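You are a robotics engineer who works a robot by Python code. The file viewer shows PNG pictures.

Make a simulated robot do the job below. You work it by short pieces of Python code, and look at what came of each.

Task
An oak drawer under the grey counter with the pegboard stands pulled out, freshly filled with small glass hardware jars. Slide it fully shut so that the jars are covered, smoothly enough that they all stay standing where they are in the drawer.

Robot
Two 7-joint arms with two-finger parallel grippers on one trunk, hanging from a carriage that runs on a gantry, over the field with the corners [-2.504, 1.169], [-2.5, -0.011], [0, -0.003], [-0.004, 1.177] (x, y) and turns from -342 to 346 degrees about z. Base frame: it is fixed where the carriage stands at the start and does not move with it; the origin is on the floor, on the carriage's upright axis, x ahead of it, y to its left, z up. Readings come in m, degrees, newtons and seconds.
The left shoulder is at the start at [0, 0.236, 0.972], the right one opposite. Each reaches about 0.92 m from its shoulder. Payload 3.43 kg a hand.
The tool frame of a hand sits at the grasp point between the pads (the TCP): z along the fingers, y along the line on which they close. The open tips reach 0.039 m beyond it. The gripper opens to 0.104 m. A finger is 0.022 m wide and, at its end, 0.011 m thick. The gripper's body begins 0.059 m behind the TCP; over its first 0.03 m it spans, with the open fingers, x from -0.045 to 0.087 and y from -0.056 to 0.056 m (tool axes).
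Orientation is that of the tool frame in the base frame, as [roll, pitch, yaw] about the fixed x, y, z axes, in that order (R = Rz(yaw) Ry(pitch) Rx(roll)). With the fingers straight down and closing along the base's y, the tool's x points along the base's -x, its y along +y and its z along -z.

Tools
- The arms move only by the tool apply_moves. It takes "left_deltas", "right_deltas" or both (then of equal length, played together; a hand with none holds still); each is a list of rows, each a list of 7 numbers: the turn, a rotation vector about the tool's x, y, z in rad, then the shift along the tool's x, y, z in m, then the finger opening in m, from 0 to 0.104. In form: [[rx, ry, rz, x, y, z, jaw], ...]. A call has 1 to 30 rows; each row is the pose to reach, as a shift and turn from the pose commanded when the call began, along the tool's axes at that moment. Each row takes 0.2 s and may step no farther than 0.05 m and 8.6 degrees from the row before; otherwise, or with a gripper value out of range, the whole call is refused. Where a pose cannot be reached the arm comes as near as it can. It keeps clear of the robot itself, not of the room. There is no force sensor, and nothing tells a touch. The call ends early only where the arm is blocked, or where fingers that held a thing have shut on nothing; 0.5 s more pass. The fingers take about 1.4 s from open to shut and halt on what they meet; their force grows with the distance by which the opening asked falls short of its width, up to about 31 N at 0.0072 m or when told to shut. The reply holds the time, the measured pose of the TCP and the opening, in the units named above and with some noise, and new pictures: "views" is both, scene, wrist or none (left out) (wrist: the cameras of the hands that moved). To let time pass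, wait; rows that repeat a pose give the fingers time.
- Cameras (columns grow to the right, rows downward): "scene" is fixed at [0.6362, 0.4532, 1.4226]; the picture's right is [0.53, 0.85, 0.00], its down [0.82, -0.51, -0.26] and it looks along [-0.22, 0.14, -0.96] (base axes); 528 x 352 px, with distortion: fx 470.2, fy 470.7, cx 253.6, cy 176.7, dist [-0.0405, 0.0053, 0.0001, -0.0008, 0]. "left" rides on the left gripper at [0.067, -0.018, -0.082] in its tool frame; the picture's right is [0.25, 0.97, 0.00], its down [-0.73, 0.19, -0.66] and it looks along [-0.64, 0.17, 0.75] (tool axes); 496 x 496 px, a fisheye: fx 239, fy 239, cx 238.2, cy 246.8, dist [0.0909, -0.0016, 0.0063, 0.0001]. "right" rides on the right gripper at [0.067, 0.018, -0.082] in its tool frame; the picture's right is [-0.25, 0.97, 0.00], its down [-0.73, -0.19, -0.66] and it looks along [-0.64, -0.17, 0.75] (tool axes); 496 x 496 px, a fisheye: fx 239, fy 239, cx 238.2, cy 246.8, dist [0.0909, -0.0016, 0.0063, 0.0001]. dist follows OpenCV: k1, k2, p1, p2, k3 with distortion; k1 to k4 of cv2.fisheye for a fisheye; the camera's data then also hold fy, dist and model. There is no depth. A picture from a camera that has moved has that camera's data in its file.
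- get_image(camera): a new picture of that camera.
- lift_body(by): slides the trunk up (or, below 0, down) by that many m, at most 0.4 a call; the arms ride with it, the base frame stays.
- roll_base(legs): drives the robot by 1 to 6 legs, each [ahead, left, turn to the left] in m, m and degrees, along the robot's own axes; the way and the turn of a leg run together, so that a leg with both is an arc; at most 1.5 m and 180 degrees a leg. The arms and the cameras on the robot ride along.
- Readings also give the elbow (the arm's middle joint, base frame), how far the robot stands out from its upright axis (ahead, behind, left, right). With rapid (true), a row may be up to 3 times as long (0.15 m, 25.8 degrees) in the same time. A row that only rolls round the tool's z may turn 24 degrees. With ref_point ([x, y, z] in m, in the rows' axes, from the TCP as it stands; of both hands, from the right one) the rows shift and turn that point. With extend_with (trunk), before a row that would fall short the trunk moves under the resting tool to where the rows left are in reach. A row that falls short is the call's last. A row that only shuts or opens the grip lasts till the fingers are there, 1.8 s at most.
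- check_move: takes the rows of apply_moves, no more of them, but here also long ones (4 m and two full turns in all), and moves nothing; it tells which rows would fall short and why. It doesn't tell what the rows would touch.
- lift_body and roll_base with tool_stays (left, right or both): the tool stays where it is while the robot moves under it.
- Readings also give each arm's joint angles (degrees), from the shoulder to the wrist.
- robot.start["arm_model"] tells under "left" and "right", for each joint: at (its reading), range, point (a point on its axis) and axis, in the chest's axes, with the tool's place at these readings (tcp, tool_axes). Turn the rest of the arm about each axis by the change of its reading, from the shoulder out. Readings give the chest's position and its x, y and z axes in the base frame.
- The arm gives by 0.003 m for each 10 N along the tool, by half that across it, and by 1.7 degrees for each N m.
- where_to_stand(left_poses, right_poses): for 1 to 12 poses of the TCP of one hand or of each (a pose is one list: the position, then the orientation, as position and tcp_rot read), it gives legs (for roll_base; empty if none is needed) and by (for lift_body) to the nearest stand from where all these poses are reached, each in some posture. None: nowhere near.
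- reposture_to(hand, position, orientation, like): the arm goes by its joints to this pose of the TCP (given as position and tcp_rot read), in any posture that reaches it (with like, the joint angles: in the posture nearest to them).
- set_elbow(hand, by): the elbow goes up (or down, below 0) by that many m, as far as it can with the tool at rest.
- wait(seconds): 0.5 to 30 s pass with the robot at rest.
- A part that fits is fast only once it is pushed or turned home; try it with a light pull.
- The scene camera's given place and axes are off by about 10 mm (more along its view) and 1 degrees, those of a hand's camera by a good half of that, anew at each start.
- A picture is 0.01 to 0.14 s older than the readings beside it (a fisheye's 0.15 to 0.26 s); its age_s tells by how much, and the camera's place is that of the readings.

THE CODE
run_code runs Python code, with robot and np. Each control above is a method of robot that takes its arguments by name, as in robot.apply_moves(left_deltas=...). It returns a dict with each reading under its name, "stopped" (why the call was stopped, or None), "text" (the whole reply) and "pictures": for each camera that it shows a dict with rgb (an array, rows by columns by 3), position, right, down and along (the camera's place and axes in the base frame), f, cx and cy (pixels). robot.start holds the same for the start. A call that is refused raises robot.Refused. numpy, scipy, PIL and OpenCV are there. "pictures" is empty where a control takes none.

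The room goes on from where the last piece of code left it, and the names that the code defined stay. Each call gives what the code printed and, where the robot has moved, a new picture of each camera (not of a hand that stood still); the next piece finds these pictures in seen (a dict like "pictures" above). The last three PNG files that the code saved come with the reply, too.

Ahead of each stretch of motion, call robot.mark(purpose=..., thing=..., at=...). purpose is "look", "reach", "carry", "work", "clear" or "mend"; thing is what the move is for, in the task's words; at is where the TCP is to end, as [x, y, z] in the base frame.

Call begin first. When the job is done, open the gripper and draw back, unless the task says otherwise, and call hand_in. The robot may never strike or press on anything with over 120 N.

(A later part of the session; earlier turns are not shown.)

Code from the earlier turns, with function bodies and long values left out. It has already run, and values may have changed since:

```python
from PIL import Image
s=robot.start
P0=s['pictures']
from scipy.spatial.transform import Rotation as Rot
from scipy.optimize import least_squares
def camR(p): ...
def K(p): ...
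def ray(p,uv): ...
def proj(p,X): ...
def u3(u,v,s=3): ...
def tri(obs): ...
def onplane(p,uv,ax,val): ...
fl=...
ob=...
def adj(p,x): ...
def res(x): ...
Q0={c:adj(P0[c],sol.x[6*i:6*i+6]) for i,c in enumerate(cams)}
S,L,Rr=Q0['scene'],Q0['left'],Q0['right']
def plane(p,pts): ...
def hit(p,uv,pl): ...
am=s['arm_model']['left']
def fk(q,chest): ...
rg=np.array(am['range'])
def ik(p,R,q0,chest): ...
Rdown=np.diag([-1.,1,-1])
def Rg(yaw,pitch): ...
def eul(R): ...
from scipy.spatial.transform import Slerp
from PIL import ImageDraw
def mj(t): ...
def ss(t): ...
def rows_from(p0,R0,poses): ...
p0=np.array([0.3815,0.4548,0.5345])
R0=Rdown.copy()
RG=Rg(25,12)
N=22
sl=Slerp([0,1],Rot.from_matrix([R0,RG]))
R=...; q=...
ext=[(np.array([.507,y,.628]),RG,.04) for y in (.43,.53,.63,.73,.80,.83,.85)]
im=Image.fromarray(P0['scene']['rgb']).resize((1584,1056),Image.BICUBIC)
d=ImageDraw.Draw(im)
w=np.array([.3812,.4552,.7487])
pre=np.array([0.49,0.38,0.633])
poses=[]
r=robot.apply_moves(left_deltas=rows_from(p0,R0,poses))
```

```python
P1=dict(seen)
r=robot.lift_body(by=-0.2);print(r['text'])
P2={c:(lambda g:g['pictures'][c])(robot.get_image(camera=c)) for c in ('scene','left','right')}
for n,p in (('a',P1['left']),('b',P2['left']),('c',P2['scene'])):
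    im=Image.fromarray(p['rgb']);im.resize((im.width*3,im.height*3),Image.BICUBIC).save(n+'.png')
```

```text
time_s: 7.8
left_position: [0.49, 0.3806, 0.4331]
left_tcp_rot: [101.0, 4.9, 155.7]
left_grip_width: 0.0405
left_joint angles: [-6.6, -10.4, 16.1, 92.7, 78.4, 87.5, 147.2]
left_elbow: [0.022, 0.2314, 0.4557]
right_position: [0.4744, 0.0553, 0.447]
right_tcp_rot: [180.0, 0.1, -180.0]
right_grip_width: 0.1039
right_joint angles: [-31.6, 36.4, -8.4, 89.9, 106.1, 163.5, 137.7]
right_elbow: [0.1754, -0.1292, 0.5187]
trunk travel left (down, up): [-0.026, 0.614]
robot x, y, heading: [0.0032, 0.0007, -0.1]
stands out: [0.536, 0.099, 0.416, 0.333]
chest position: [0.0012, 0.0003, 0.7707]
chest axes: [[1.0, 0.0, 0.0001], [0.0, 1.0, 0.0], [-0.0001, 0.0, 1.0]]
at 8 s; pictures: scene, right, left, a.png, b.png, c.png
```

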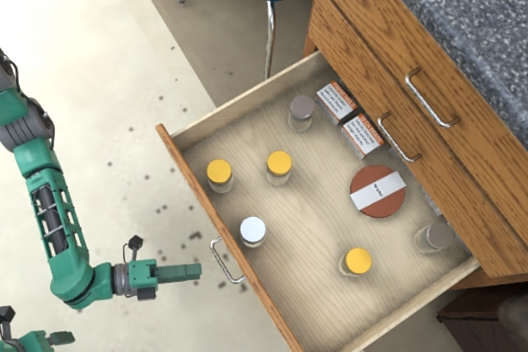

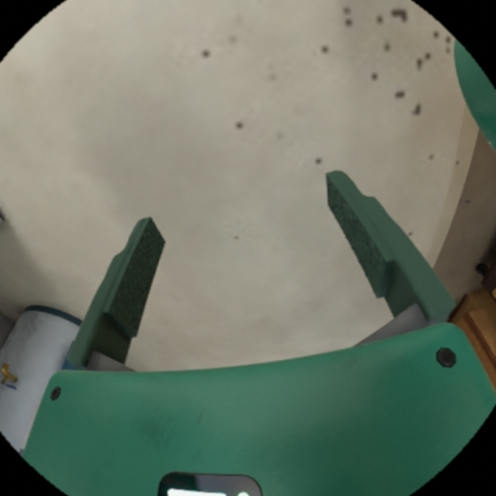

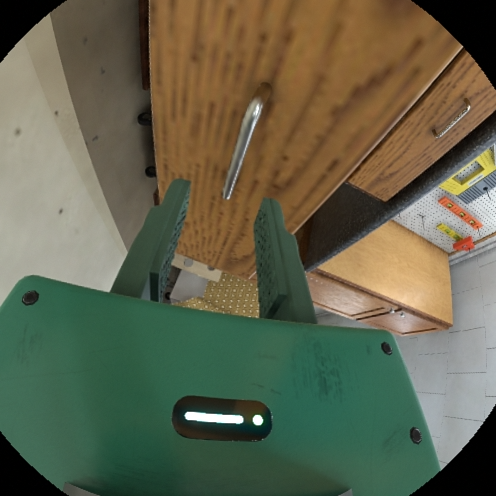

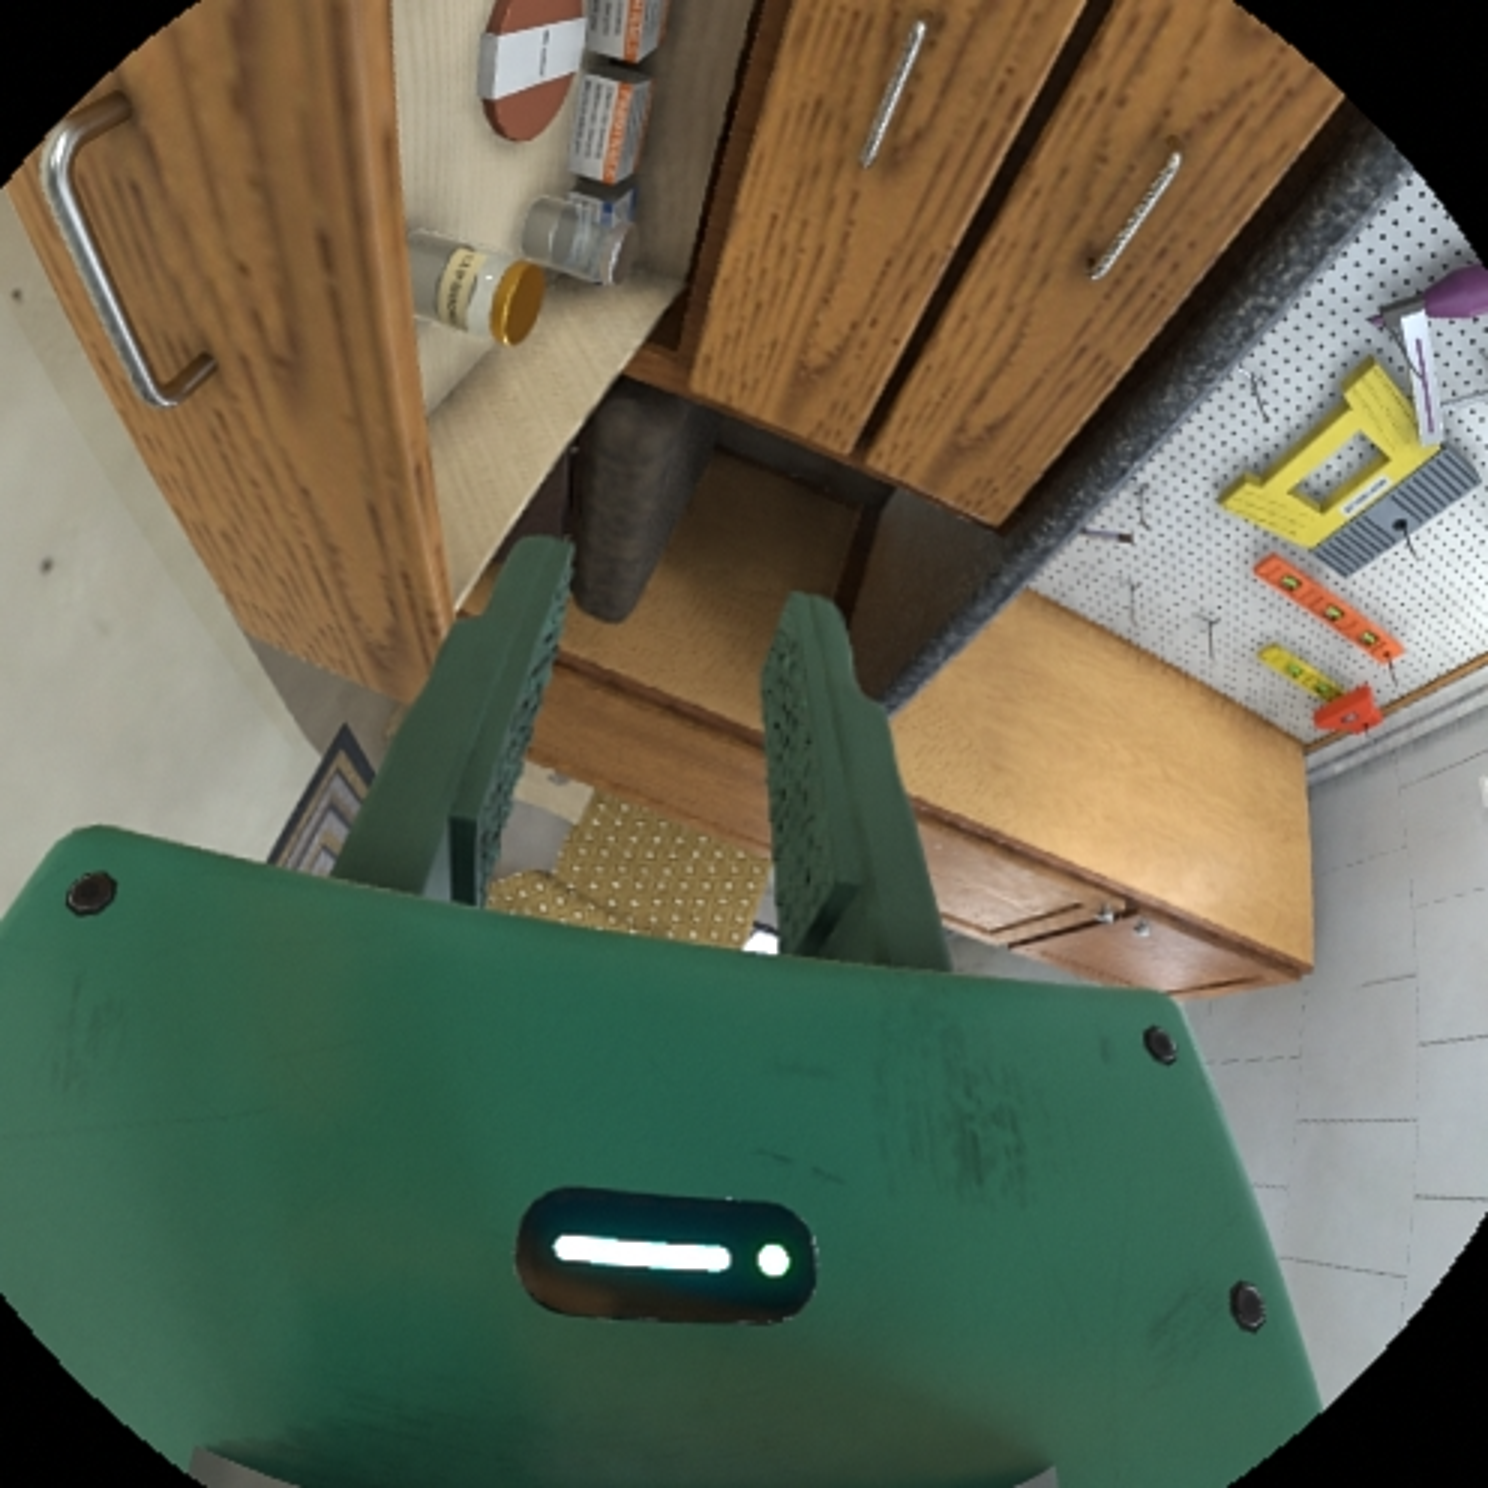

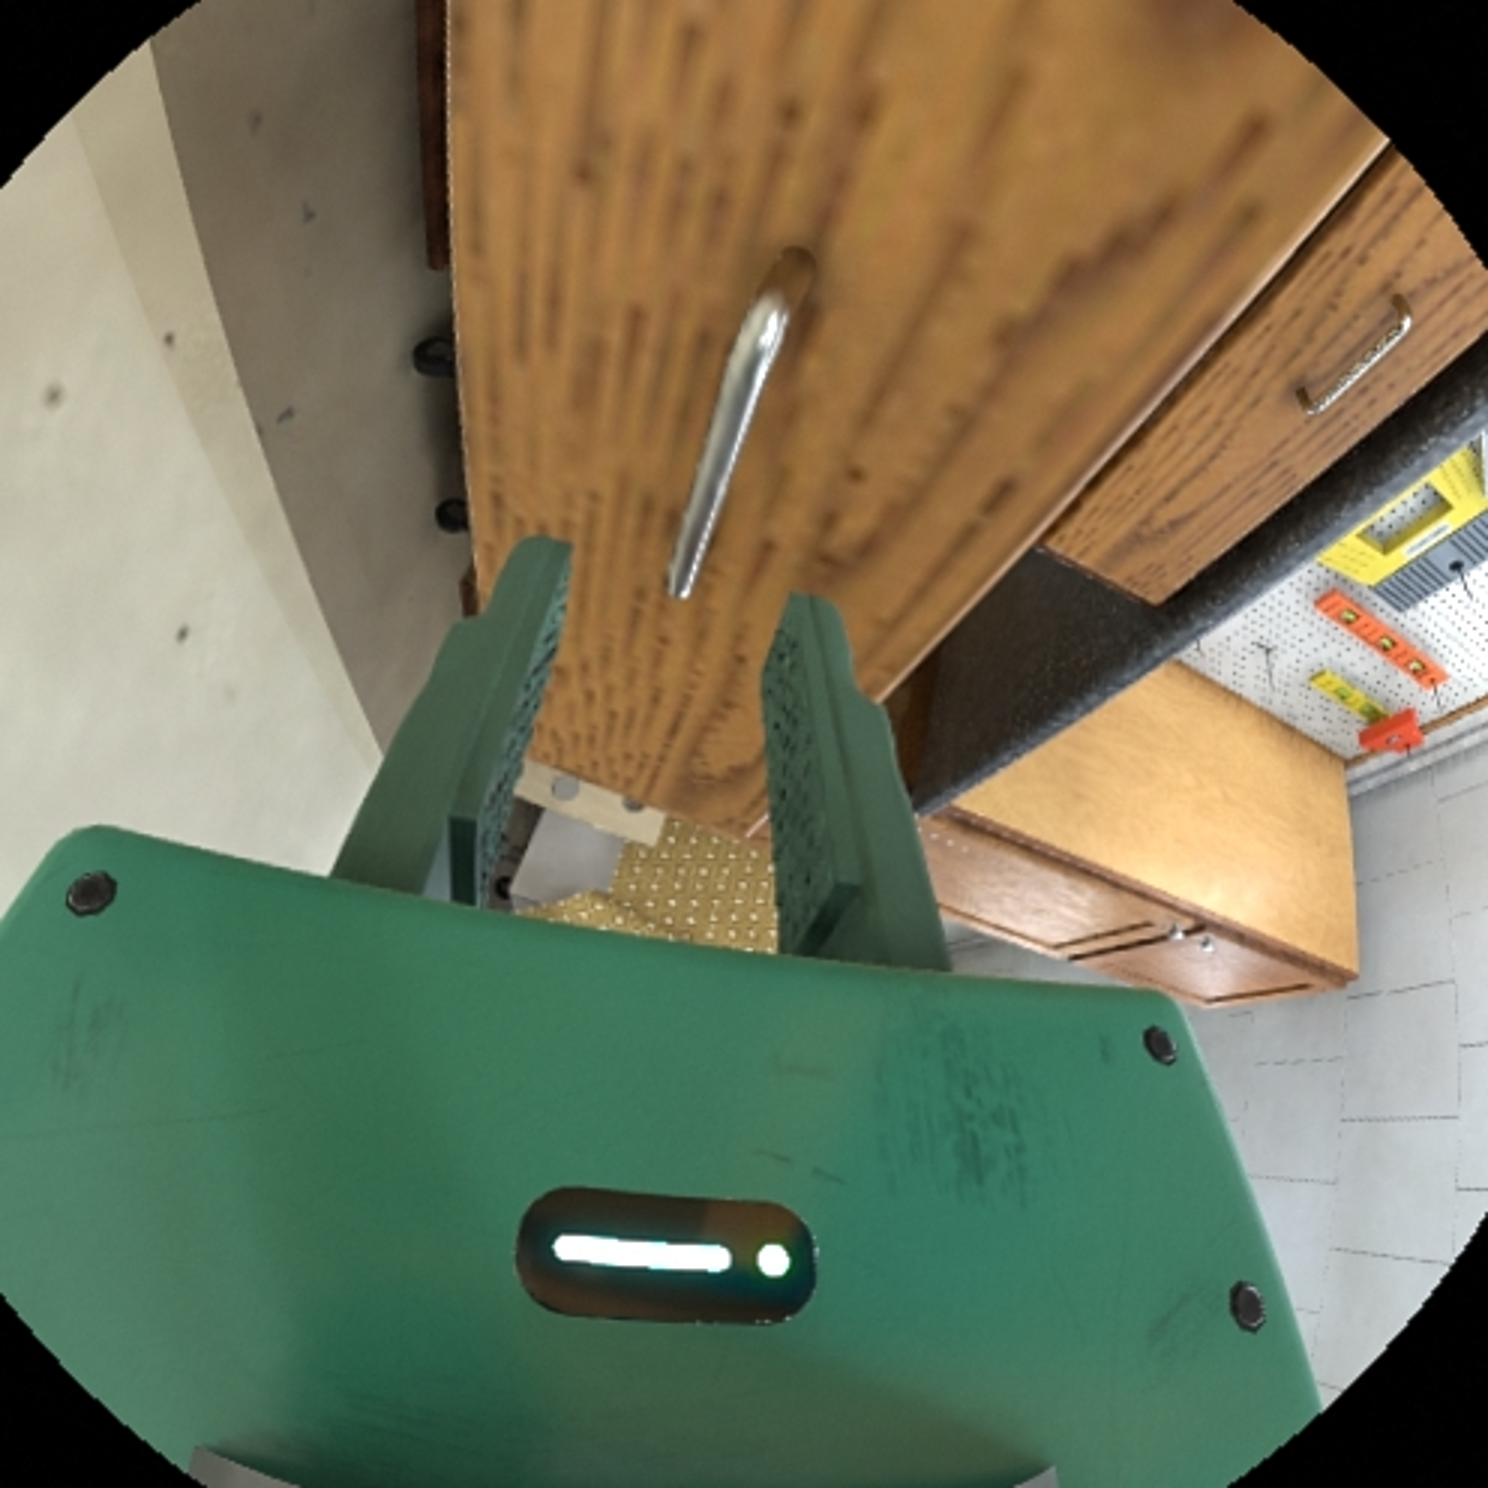

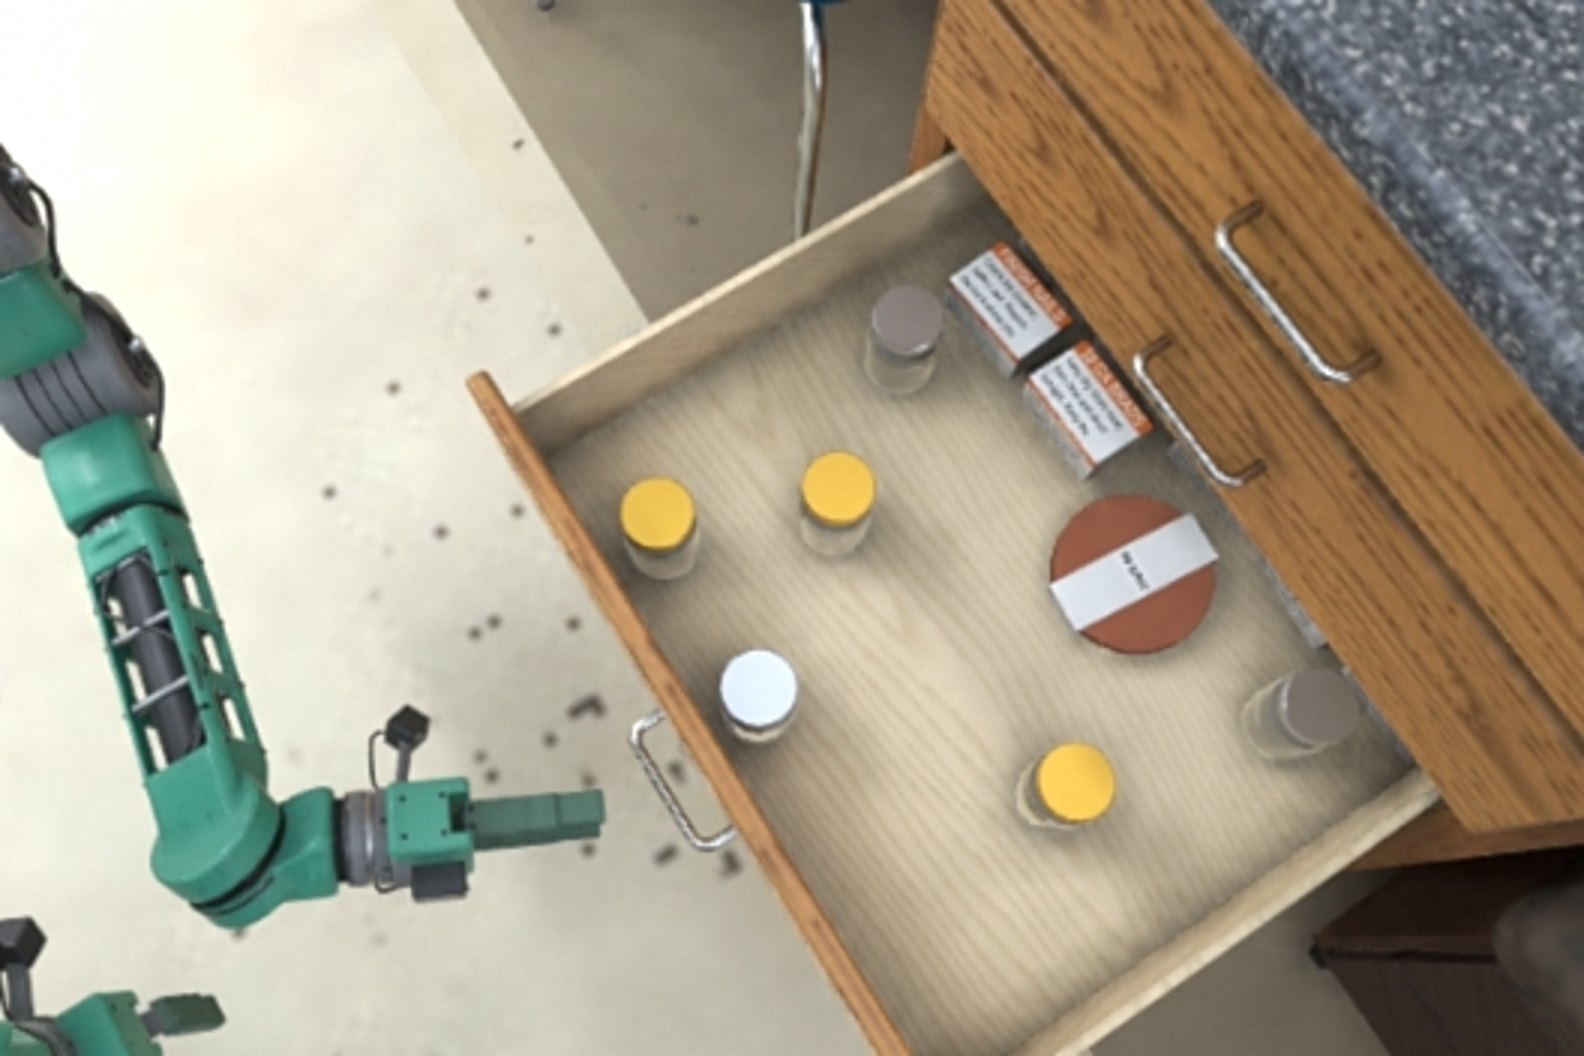

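```python
V={'scene':(P0['scene'],0),'left':(P0['left'],1),'right':(P0['right'],2),'L1':(P1['left'],1),'L2':(P2['left'],1)}
def adjc(p,x):
    q=dict(p);R0_=camR(p);R=R0_@Rot.from_rotvec(x[:3]).as_matrix();q['right'],q['down'],q['along']=R.T;q['position']=p['position']+R0_@x[3:];return q
ob2=dict(ob)
ob2['h1']=dict(ob['h1'],L1=(58,150),L2=(768,318));ob2['h2']=dict(ob['h2'],L1=(158,395),L2=(680,588))
ob2['b1']=dict(left=(696,696),L1=(120,105),L2=(797,265));ob2['b2']=dict(left=(647,862),L1=(206,364))
ob2['t1']=dict(scene=(1224,236),L1=(1176,160),L2=(1405,322));ob2['t2']=dict(scene=(1335,375),L1=(1098,272),L2=(1315,408))
ob2['tb1']=dict(scene=(1257,207),L2=(1398,298));ob2['tb2']=dict(scene=(1375,357),L2=(1302,393))
ob2['m1']=dict(scene=(1140,363),L1=(919,27));ob2['m2']=dict(scene=(1230,481),L1=(868,162))
ob2['mbr']=dict(scene=(1472,830),L1=(692,388));ob2['ttr']=dict(L1=(998,527),L2=(1155,603));ob2['y3']=dict(scene=(1076,782),L1=(522,303))
allp={**fl,**ob2}
X0=np.array([tri([(V[c][0],u3(*uv)) for c,uv in o.items()])[0] for o in allp.values()])
tcp=np.array(r['left_position']);Rt=Rot.from_euler('xyz',r['left_tcp_rot'],degrees=True).as_matrix()
known=[('scene',tcp+Rt@[0,.025,.039],(604,812)),('L2',tcp+Rt@[.011,-.0202,.039],(572,544)),('L2',tcp+Rt@[.011,.0202,.039],(791,592))]
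def res(x):
    rr=[]
    for i in range(3):
        k=1 if i==0 else .6
        rr+=list(x[6*i:6*i+3]/(np.radians(.7)*k))+list(x[6*i+3:6*i+6]/(.007*k))
    Q={c:adjc(p,x[6*i:6*i+6]) for c,(p,i) in V.items()}
    for (n,o),X in zip(allp.items(),x[18:].reshape(-1,3)):
        for c,uv in o.items(): rr+=list((proj(Q[c],X)-u3(*uv))/(.6 if n in fl else 1))
        if n in fl:rr.append(X[2]/.001)
    for c,X,uv in known: rr+=list((proj(Q[c],X)-u3(*uv))/1.5)
    return np.array(rr)
sol=least_squares(res,np.r_[np.zeros(18),X0.ravel()]);print(sol.cost,sol.x[:18].reshape(3,6).round(4),sol.fun[-6:].round(1))
CX=sol.x[:18].reshape(3,6);PT=dict(zip(allp,sol.x[18:].reshape(-1,3)))
for n in ob2:print(n,PT[n].round(4))
S=adjc(P0['scene'],CX[0])
for n,q in dict(sideL0=(520,406),sideL1=(955,157),sideR0=(1050,1052),sideR1=(1435,790)).items():print(n,onplane(S,u3(*q),2,.49).round(4))
for n,q in dict(f0=(470,382),f1=(878,1054),u0=(925,105),u1=(1472,830)).items():print(n,onplane(S,u3(*q),2,.51 if n[0]=='f' else .53).round(4))
```

```text
72.27290574565653 [[ 0.0167 -0.0062  0.0033  0.0046 -0.0082  0.0043]
 [ 0.0028 -0.007  -0.0011  0.0106  0.003  -0.0165]
 [ 0.0084  0.0004  0.0065  0.0003 -0.0001 -0.0057]] [ 4.3 -0.2  1.9 -1.8 -4.9 -3.1]
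h1 [0.4596 0.4539 0.4248]
h2 [0.5514 0.4537 0.4242]
y1 [0.3349 0.5485 0.4432]
y2 [0.3872 0.6699 0.446 ]
w [0.4824 0.5424 0.4455]
disc [0.5473 0.8413 0.3727]
b1 [0.4581 0.4785 0.424 ]
b2 [0.5553 0.4781 0.4239]
t1 [0.4614 0.8383 0.7776]
t2 [0.5501 0.8391 0.7777]
tb1 [0.4553 0.865  0.7733]
tb2 [0.553  0.8644 0.7735]
m1 [0.4612 0.8369 0.6109]
m2 [0.5516 0.8374 0.6125]
mbr [0.8067 0.8643 0.536 ]
ttr [0.8363 0.8986 0.8637]
y3 [0.6528 0.693  0.4488]
sideL0 [0.2294 0.5019 0.49  ]
sideL1 [0.227 0.874 0.49 ]
sideR0 [0.7803 0.5735 0.49  ]
sideR1 [0.782  0.8814 0.49  ]
f0 [0.2039 0.48   0.51  ]
f1 [0.7224 0.4814 0.51  ]
u0 [0.1976 0.8618 0.53  ]
u1 [0.8074 0.8675 0.53  ]
at 8 s; pictures: none, as the robot has not moved
```

```python
def res(x,verbose=False):
    rr=[]
    for i in range(3):
        k=1 if i==0 else .6
        rr+=list(x[6*i:6*i+3]/(np.radians(.7)*k))+list(x[6*i+3:6*i+6]/(.007*k))
    Q={c:adjc(p,x[6*i:6*i+6]) for c,(p,i) in V.items()}
    for (n,o),X in zip(allp.items(),x[21:].reshape(-1,3)):
        for c,uv in o.items():
            e=proj(Q[c],X)-u3(*uv);rr+=list(e/(.6 if n in fl else 1))
            if verbose and abs(e).max()>1.2:print(n,c,e.round(1))
        if n in fl:rr.append(X[2]/.001)
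    tz,tx,tz0=x[18:21]
    t0=np.array(s['left_position']);Rs=Rot.from_euler('xyz',s['left_tcp_rot'],degrees=True).as_matrix()
    kn=[('scene',tcp+Rt@[0,.025,tz],(604,812)),('L2',tcp+Rt@[tx,-.0202,tz],(572,544)),('L2',tcp+Rt@[tx,.0202,tz],(791,592)),
        ('left',t0+Rs@[tx,-.052,tz0],(430,490)),('left',t0+Rs@[tx,.052,tz0],(927,600)),('left',t0+Rs@[-tx,-.052,tz0],(427,578)),('left',t0+Rs@[-tx,.052,tz0],(891,668))]
    for c,X,uv in kn:
        e=proj(Q[c],X)-u3(*uv);rr+=list(e/1.)
        if verbose:print(c,e.round(1))
    return np.array(rr)
sol=least_squares(res,np.r_[np.zeros(18),.039,.011,.039,X0.ravel()]);print(sol.cost,sol.x[:18].reshape(3,6).round(4),sol.x[18:21]);res(sol.x,True)
CX=sol.x[:18].reshape(3,6);PT=dict(zip(allp,sol.x[21:].reshape(-1,3)))
for n in ob2:print(n,PT[n].round(4))
S=adjc(P0['scene'],CX[0])
for n,q in dict(sideL0=(520,406),sideL1=(955,157),sideR0=(1050,1052),sideR1=(1435,790)).items():print(n,onplane(S,u3(*q),2,.49).round(4))
for n,q in dict(f0=(470,382),f1=(878,1054),u0=(925,105),u1=(1472,830)).items():print(n,onplane(S,u3(*q),2,.51 if n[0]=='f' else .53).round(4))
```

```text
34.95073790608563 [[ 0.0166  0.0016  0.0079 -0.0032 -0.0025  0.0042]
 [ 0.007  -0.0076  0.0038  0.0079  0.0095 -0.0112]
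 [ 0.0052 -0.0016  0.01    0.0012  0.0003 -0.0039]] [0.02131185 0.00969707 0.03551412]
h1 left [ 2.1 -1.3]
h1 L2 [0.6 1.6]
t1 L1 [-0.7 -1.5]
t1 L2 [0.9 1.5]
t2 L2 [0.2 1.5]
scene [-1.8 -2. ]
L2 [ 0.5 -0.1]
L2 [-1.  -0.4]
left [ 0.1 -0.1]
left [-0.6  0.2]
left [ 0.2 -1.2]
left [-0.1  1.4]
h1 [0.4668 0.4514 0.425 ]
h2 [0.5578 0.4508 0.4244]
y1 [0.3422 0.5449 0.4496]
y2 [0.3944 0.6655 0.4496]
w [0.4872 0.5393 0.4488]
disc [0.5543 0.8369 0.3748]
b1 [0.4655 0.4765 0.4242]
b2 [0.5632 0.4768 0.4226]
t1 [0.4675 0.8325 0.7788]
t2 [0.5558 0.8332 0.7783]
tb1 [0.4615 0.8592 0.7746]
tb2 [0.5587 0.8585 0.774 ]
m1 [0.4669 0.832  0.6125]
m2 [0.5572 0.8323 0.6138]
mbr [0.8124 0.8594 0.5364]
ttr [0.8431 0.8953 0.864 ]
y3 [0.6577 0.6886 0.45  ]
sideL0 [0.2345 0.4997 0.49  ]
sideL1 [0.2337 0.8718 0.49  ]
sideR0 [0.7847 0.5678 0.49  ]
sideR1 [0.7887 0.8763 0.49  ]
f0 [0.209 0.478 0.51 ]
f1 [0.7261 0.476  0.51  ]
u0 [0.2042 0.8595 0.53  ]
u1 [0.8139 0.8621 0.53  ]
at 8 s; pictures: none, as the robot has not moved
```

```python
def hit_tool(cam,uv,tcp,Rt,ax,val):
    d=Rt.T@ray(cam,u3(*uv));o=Rt.T@(cam['position']-tcp);return (o+d*(val-o[ax])/d[ax]).round(4)
for nm,cam in (('raw',P0['scene']),('Q0',Q0['scene']),('S',S)):
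    print(nm,'tip',hit_tool(cam,(604,812),tcp,Rt,1,.025),'body',hit_tool(cam,(470,820),tcp,Rt,1,.056),'cam',hit_tool(cam,(407,728),tcp,Rt,1,-.018))
for nm,cam in (('raw',P2['left']),('adj',adjc(P2['left'],CX[1]))):
    print(nm,[hit_tool(cam,uv,tcp,Rt,0,.011) for uv in ((572,544),(791,592),(474,820),(836,882))])
t0=np.array(s['left_position']);Rs=Rot.from_euler('xyz',s['left_tcp_rot'],degrees=True).as_matrix()
for nm,cam in (('raw',P0['left']),('adj',adjc(P0['left'],CX[1]))):
    print(nm,[hit_tool(cam,uv,t0,Rs,0,.011) for uv in ((430,490),(927,600),(260,703),(1028,848))])
t0=np.array(s['right_position']);Rs=Rot.from_euler('xyz',s['right_tcp_rot'],degrees=True).as_matrix()
print([hit_tool(P0['right'],uv,t0,Rs,0,.011) for uv in ((452,651),(979,521))])
for p,t,R_ in ((P0['left'],s['left_position'],s['left_tcp_rot']),(P2['left'],r['left_position'],r['left_tcp_rot'])):
    R_=Rot.from_euler('xyz',R_,degrees=True).as_matrix();print(R_.T@(p['position']-t),R_.T@p['along'])
print(P1['left']['position'],P2['left']['position'])
Image.fromarray(P2['scene']['rgb']).crop((100,220,270,320)).resize((1360,800),Image.LANCZOS).save('a.png')
```

```text
raw tip [-0.0251  0.025   0.0249] body [-0.0272  0.056  -0.0639] cam [ 0.0542 -0.018  -0.1036]
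Q0 tip [-0.0115  0.025   0.022 ] body [-0.0145  0.056  -0.066 ] cam [ 0.0672 -0.018  -0.1056]
S tip [-0.0043  0.025   0.0245] body [-0.0066  0.056  -0.0643] cam [ 0.0766 -0.018  -0.1037]
raw [array([ 0.011 , -0.0262,  0.0272]), array([0.011 , 0.0122, 0.0276]), array([ 0.011 , -0.0265, -0.0352]), array([ 0.011 ,  0.0119, -0.0353])]
adj [array([ 0.011 , -0.0202,  0.0185]), array([0.011 , 0.0201, 0.0185]), array([ 0.011 , -0.0201, -0.0475]), array([ 0.011 ,  0.0199, -0.0476])]
raw [array([ 0.011 , -0.0554,  0.0401]), array([0.011 , 0.0422, 0.042 ]), array([ 0.011 , -0.0556, -0.023 ]), array([ 0.011 ,  0.0413, -0.023 ])]
adj [array([ 0.011 , -0.0511,  0.0325]), array([0.011 , 0.0513, 0.0332]), array([ 0.011 , -0.0507, -0.0346]), array([ 0.011 ,  0.0502, -0.035 ])]
[array([ 0.011 , -0.0469,  0.027 ]), array([0.011 , 0.0495, 0.0299])]
[ 0.0681     -0.01645738 -0.08172885] [-0.6354      0.16598412  0.75409085]
[ 0.06714317 -0.01622505 -0.08260359] [-0.63553192  0.16726791  0.75366149]
[0.3939 0.3315 0.6256] [0.3944 0.3314 0.4272]
at 8 s; pictures: a.png
```

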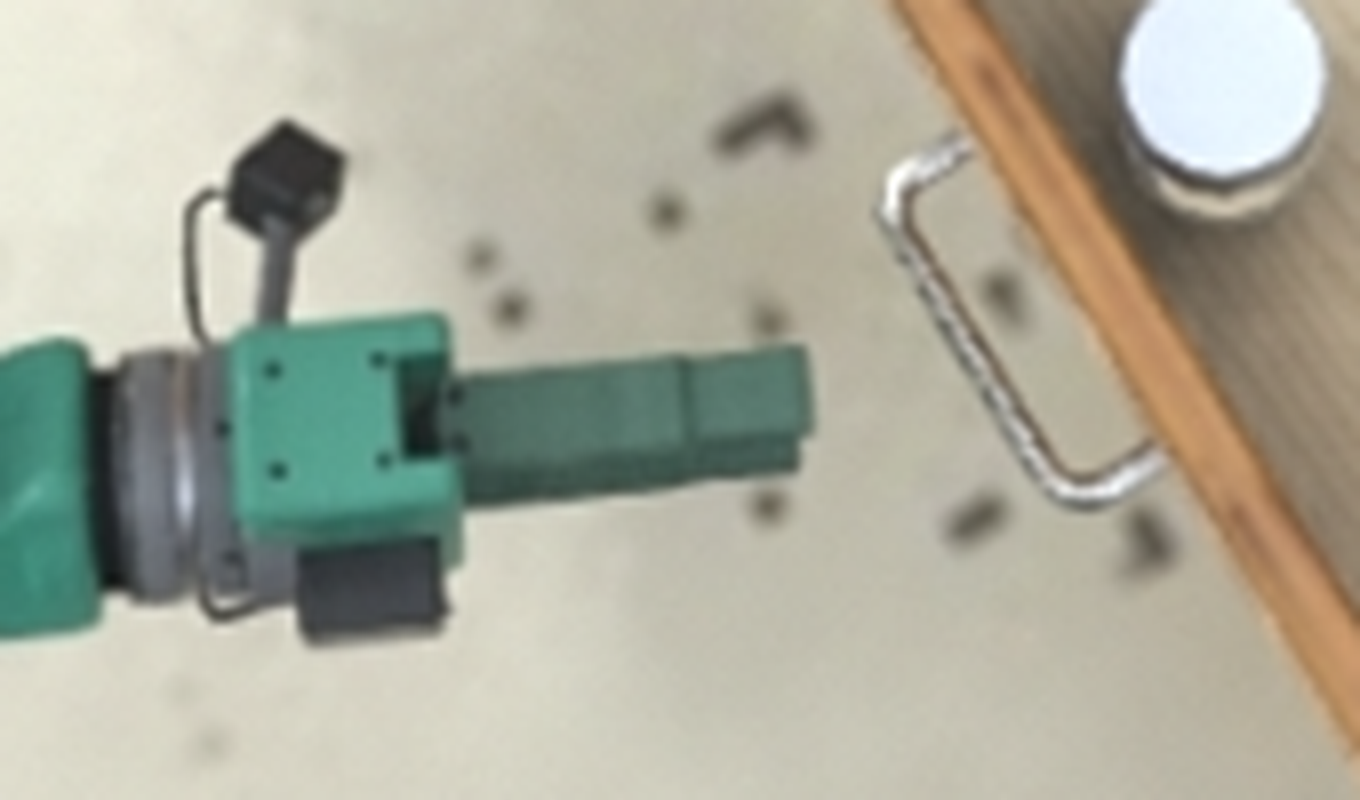

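```python
cur=np.array([0.490,0.3803,0.433])
g=np.array([0.508,0.441,0.426])
robot.mark(purpose="reach",thing="handle of the open oak drawer",at=g.tolist())
n=8
poses=[(cur+(g-cur)*ss(i/n),RG,0.04-0.014*ss(i/(n-3))) for i in range(1,n+1)]
r=robot.apply_moves(left_deltas=rows_from(cur,RG,poses));print(r['text']);cur=g.copy()
def look():
    P={c:robot.get_image(camera=c)['pictures'][c] for c in ('scene','left')}
    for n,p in (('a',P['left']),('b',P['scene'])):
        im=Image.fromarray(p['rgb']);im.resize((im.width*3,im.height*3),Image.BICUBIC).save(n+'.png')
    return P
P3=look()
```

```text
time_s: 9.8
left_position: [0.5074, 0.4411, 0.4257]
left_tcp_rot: [100.9, 4.9, 155.8]
left_grip_width: 0.0272
left_joint angles: [2.0, -7.0, 15.0, 89.0, 83.8, 76.8, 150.3]
left_elbow: [0.0392, 0.2386, 0.4595]
right_position: [0.4741, 0.0554, 0.4467]
right_tcp_rot: [180.0, 0.1, -180.0]
right_grip_width: 0.1039
right_joint angles: [-31.6, 36.4, -8.4, 90.0, 106.2, 163.5, 137.8]
right_elbow: [0.1754, -0.1292, 0.5187]
left joints allow a turn about the tool's z of: [330.0, -20.0]
trunk travel left (down, up): [-0.026, 0.614]
robot x, y, heading: [0.0032, 0.0007, -0.1]
stands out: [0.536, 0.099, 0.473, 0.333]
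chest position: [0.0011, 0.0003, 0.7707]
chest axes: [[1.0, 0.0, 0.0], [0.0, 1.0, 0.0], [0.0, 0.0, 1.0]]
at 10 s; pictures: scene, left, a.png, b.png
```

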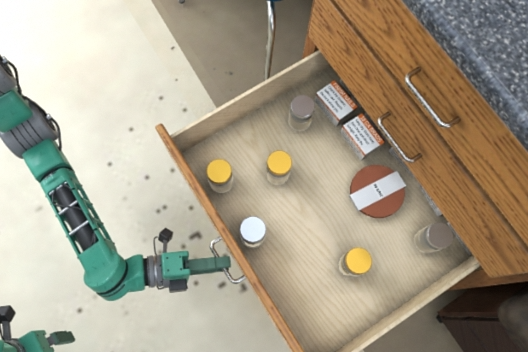

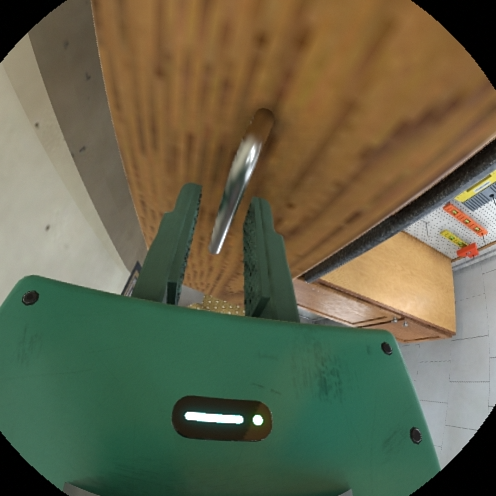

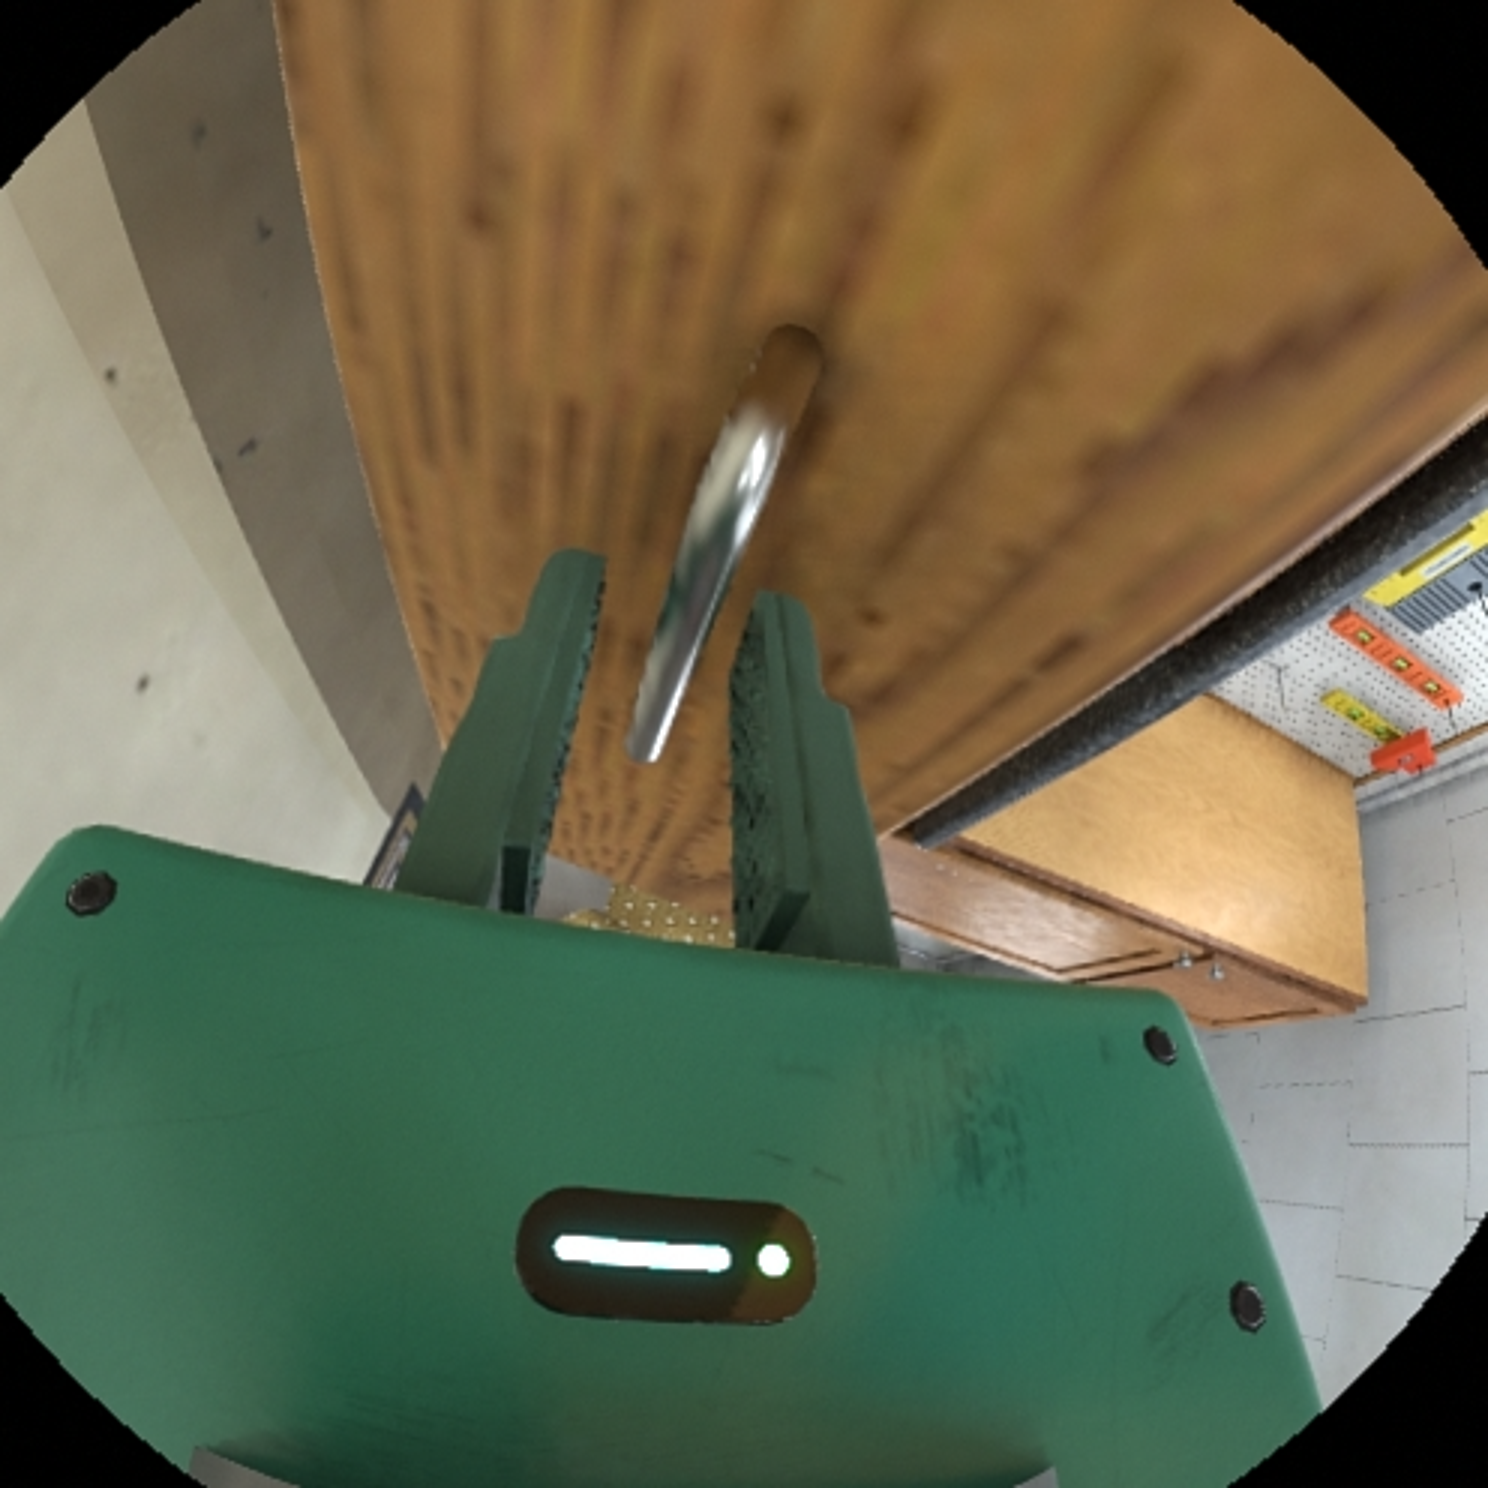

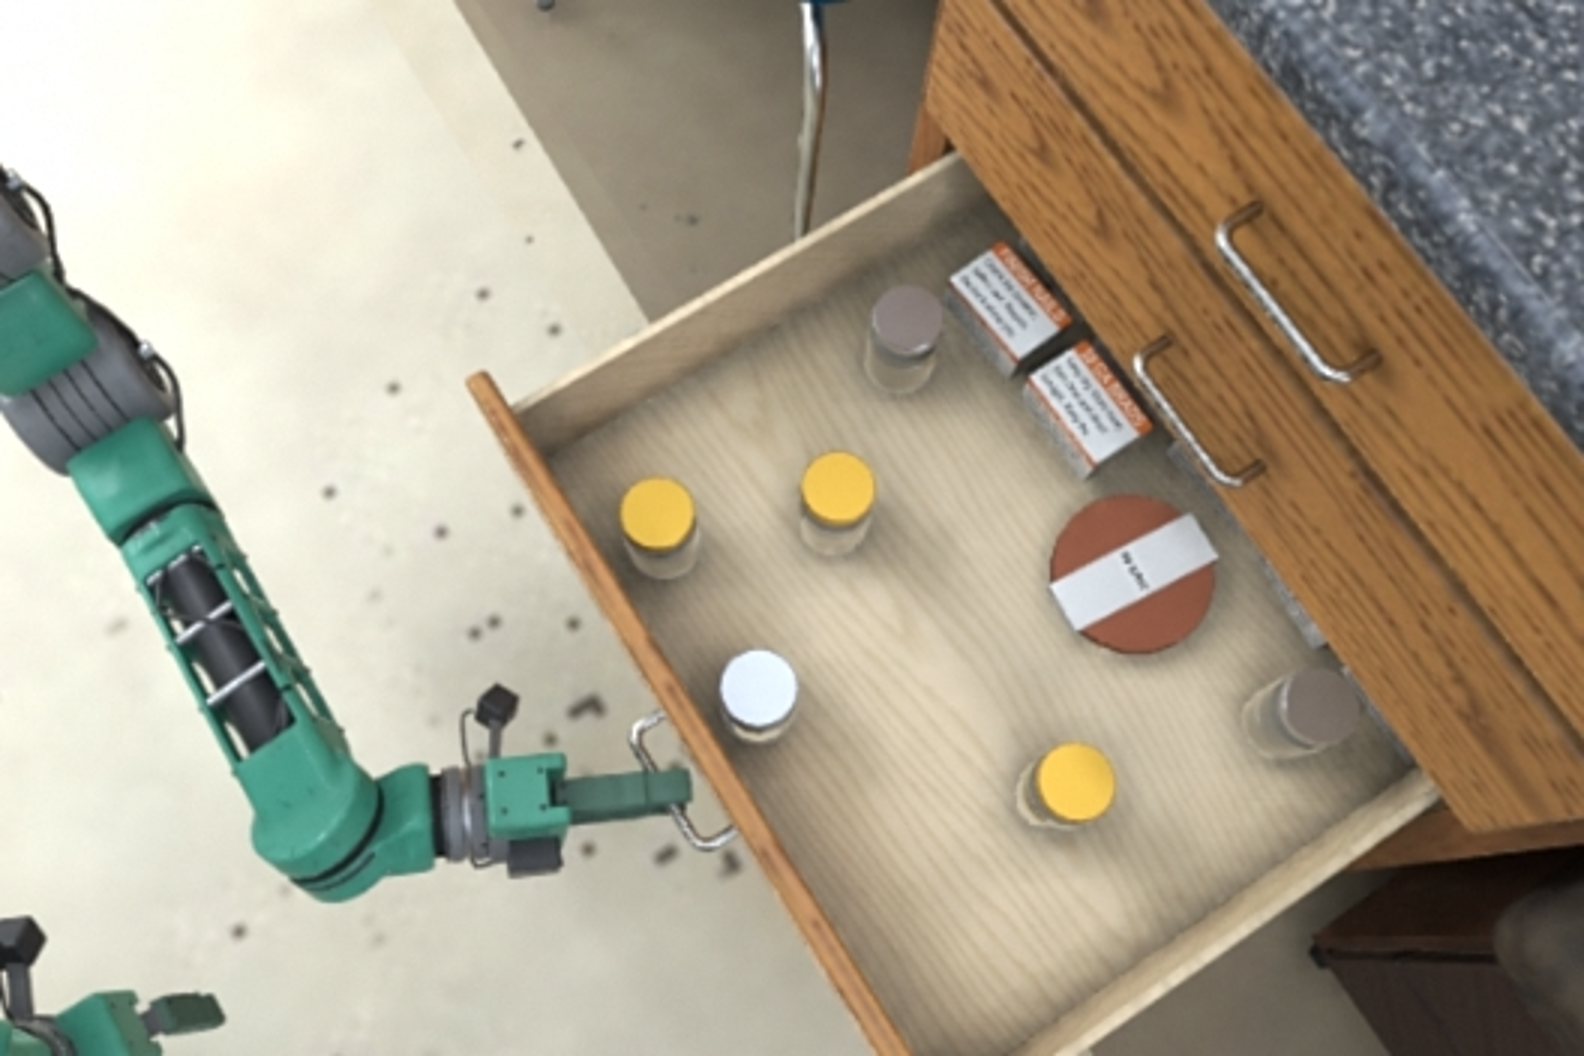

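```python
g=cur+np.array([0.0005,0.004,-0.0005])
robot.mark(purpose="reach",thing="handle of the open oak drawer",at=g.tolist())
r=robot.apply_moves(left_deltas=rows_from(cur,RG,[(g,RG,0.02),(g,RG,0.0)]));print(r['text']);cur=g.copy()
P4=look()
```

```text
time_s: 10.9
left_position: [0.508, 0.4467, 0.425]
left_tcp_rot: [100.9, 5.1, 155.7]
left_grip_width: 0.0086
left_joint angles: [2.6, -6.9, 15.0, 88.8, 84.2, 76.0, 150.5]
left_elbow: [0.0415, 0.2379, 0.4605]
right_position: [0.4741, 0.0555, 0.4466]
right_tcp_rot: [180.0, 0.1, -180.0]
right_grip_width: 0.1039
right_joint angles: [-31.6, 36.4, -8.4, 90.0, 106.2, 163.5, 137.8]
right_elbow: [0.1754, -0.1292, 0.5187]
left joints allow a turn about the tool's z of: [330.0, -20.0]
trunk travel left (down, up): [-0.026, 0.614]
robot x, y, heading: [0.0032, 0.0007, -0.1]
stands out: [0.536, 0.099, 0.473, 0.333]
chest position: [0.0011, 0.0004, 0.7707]
chest axes: [[1.0, 0.0, 0.0], [0.0, 1.0, 0.0001], [0.0, -0.0001, 1.0]]
at 11 s; pictures: scene, left, a.png, b.png
```

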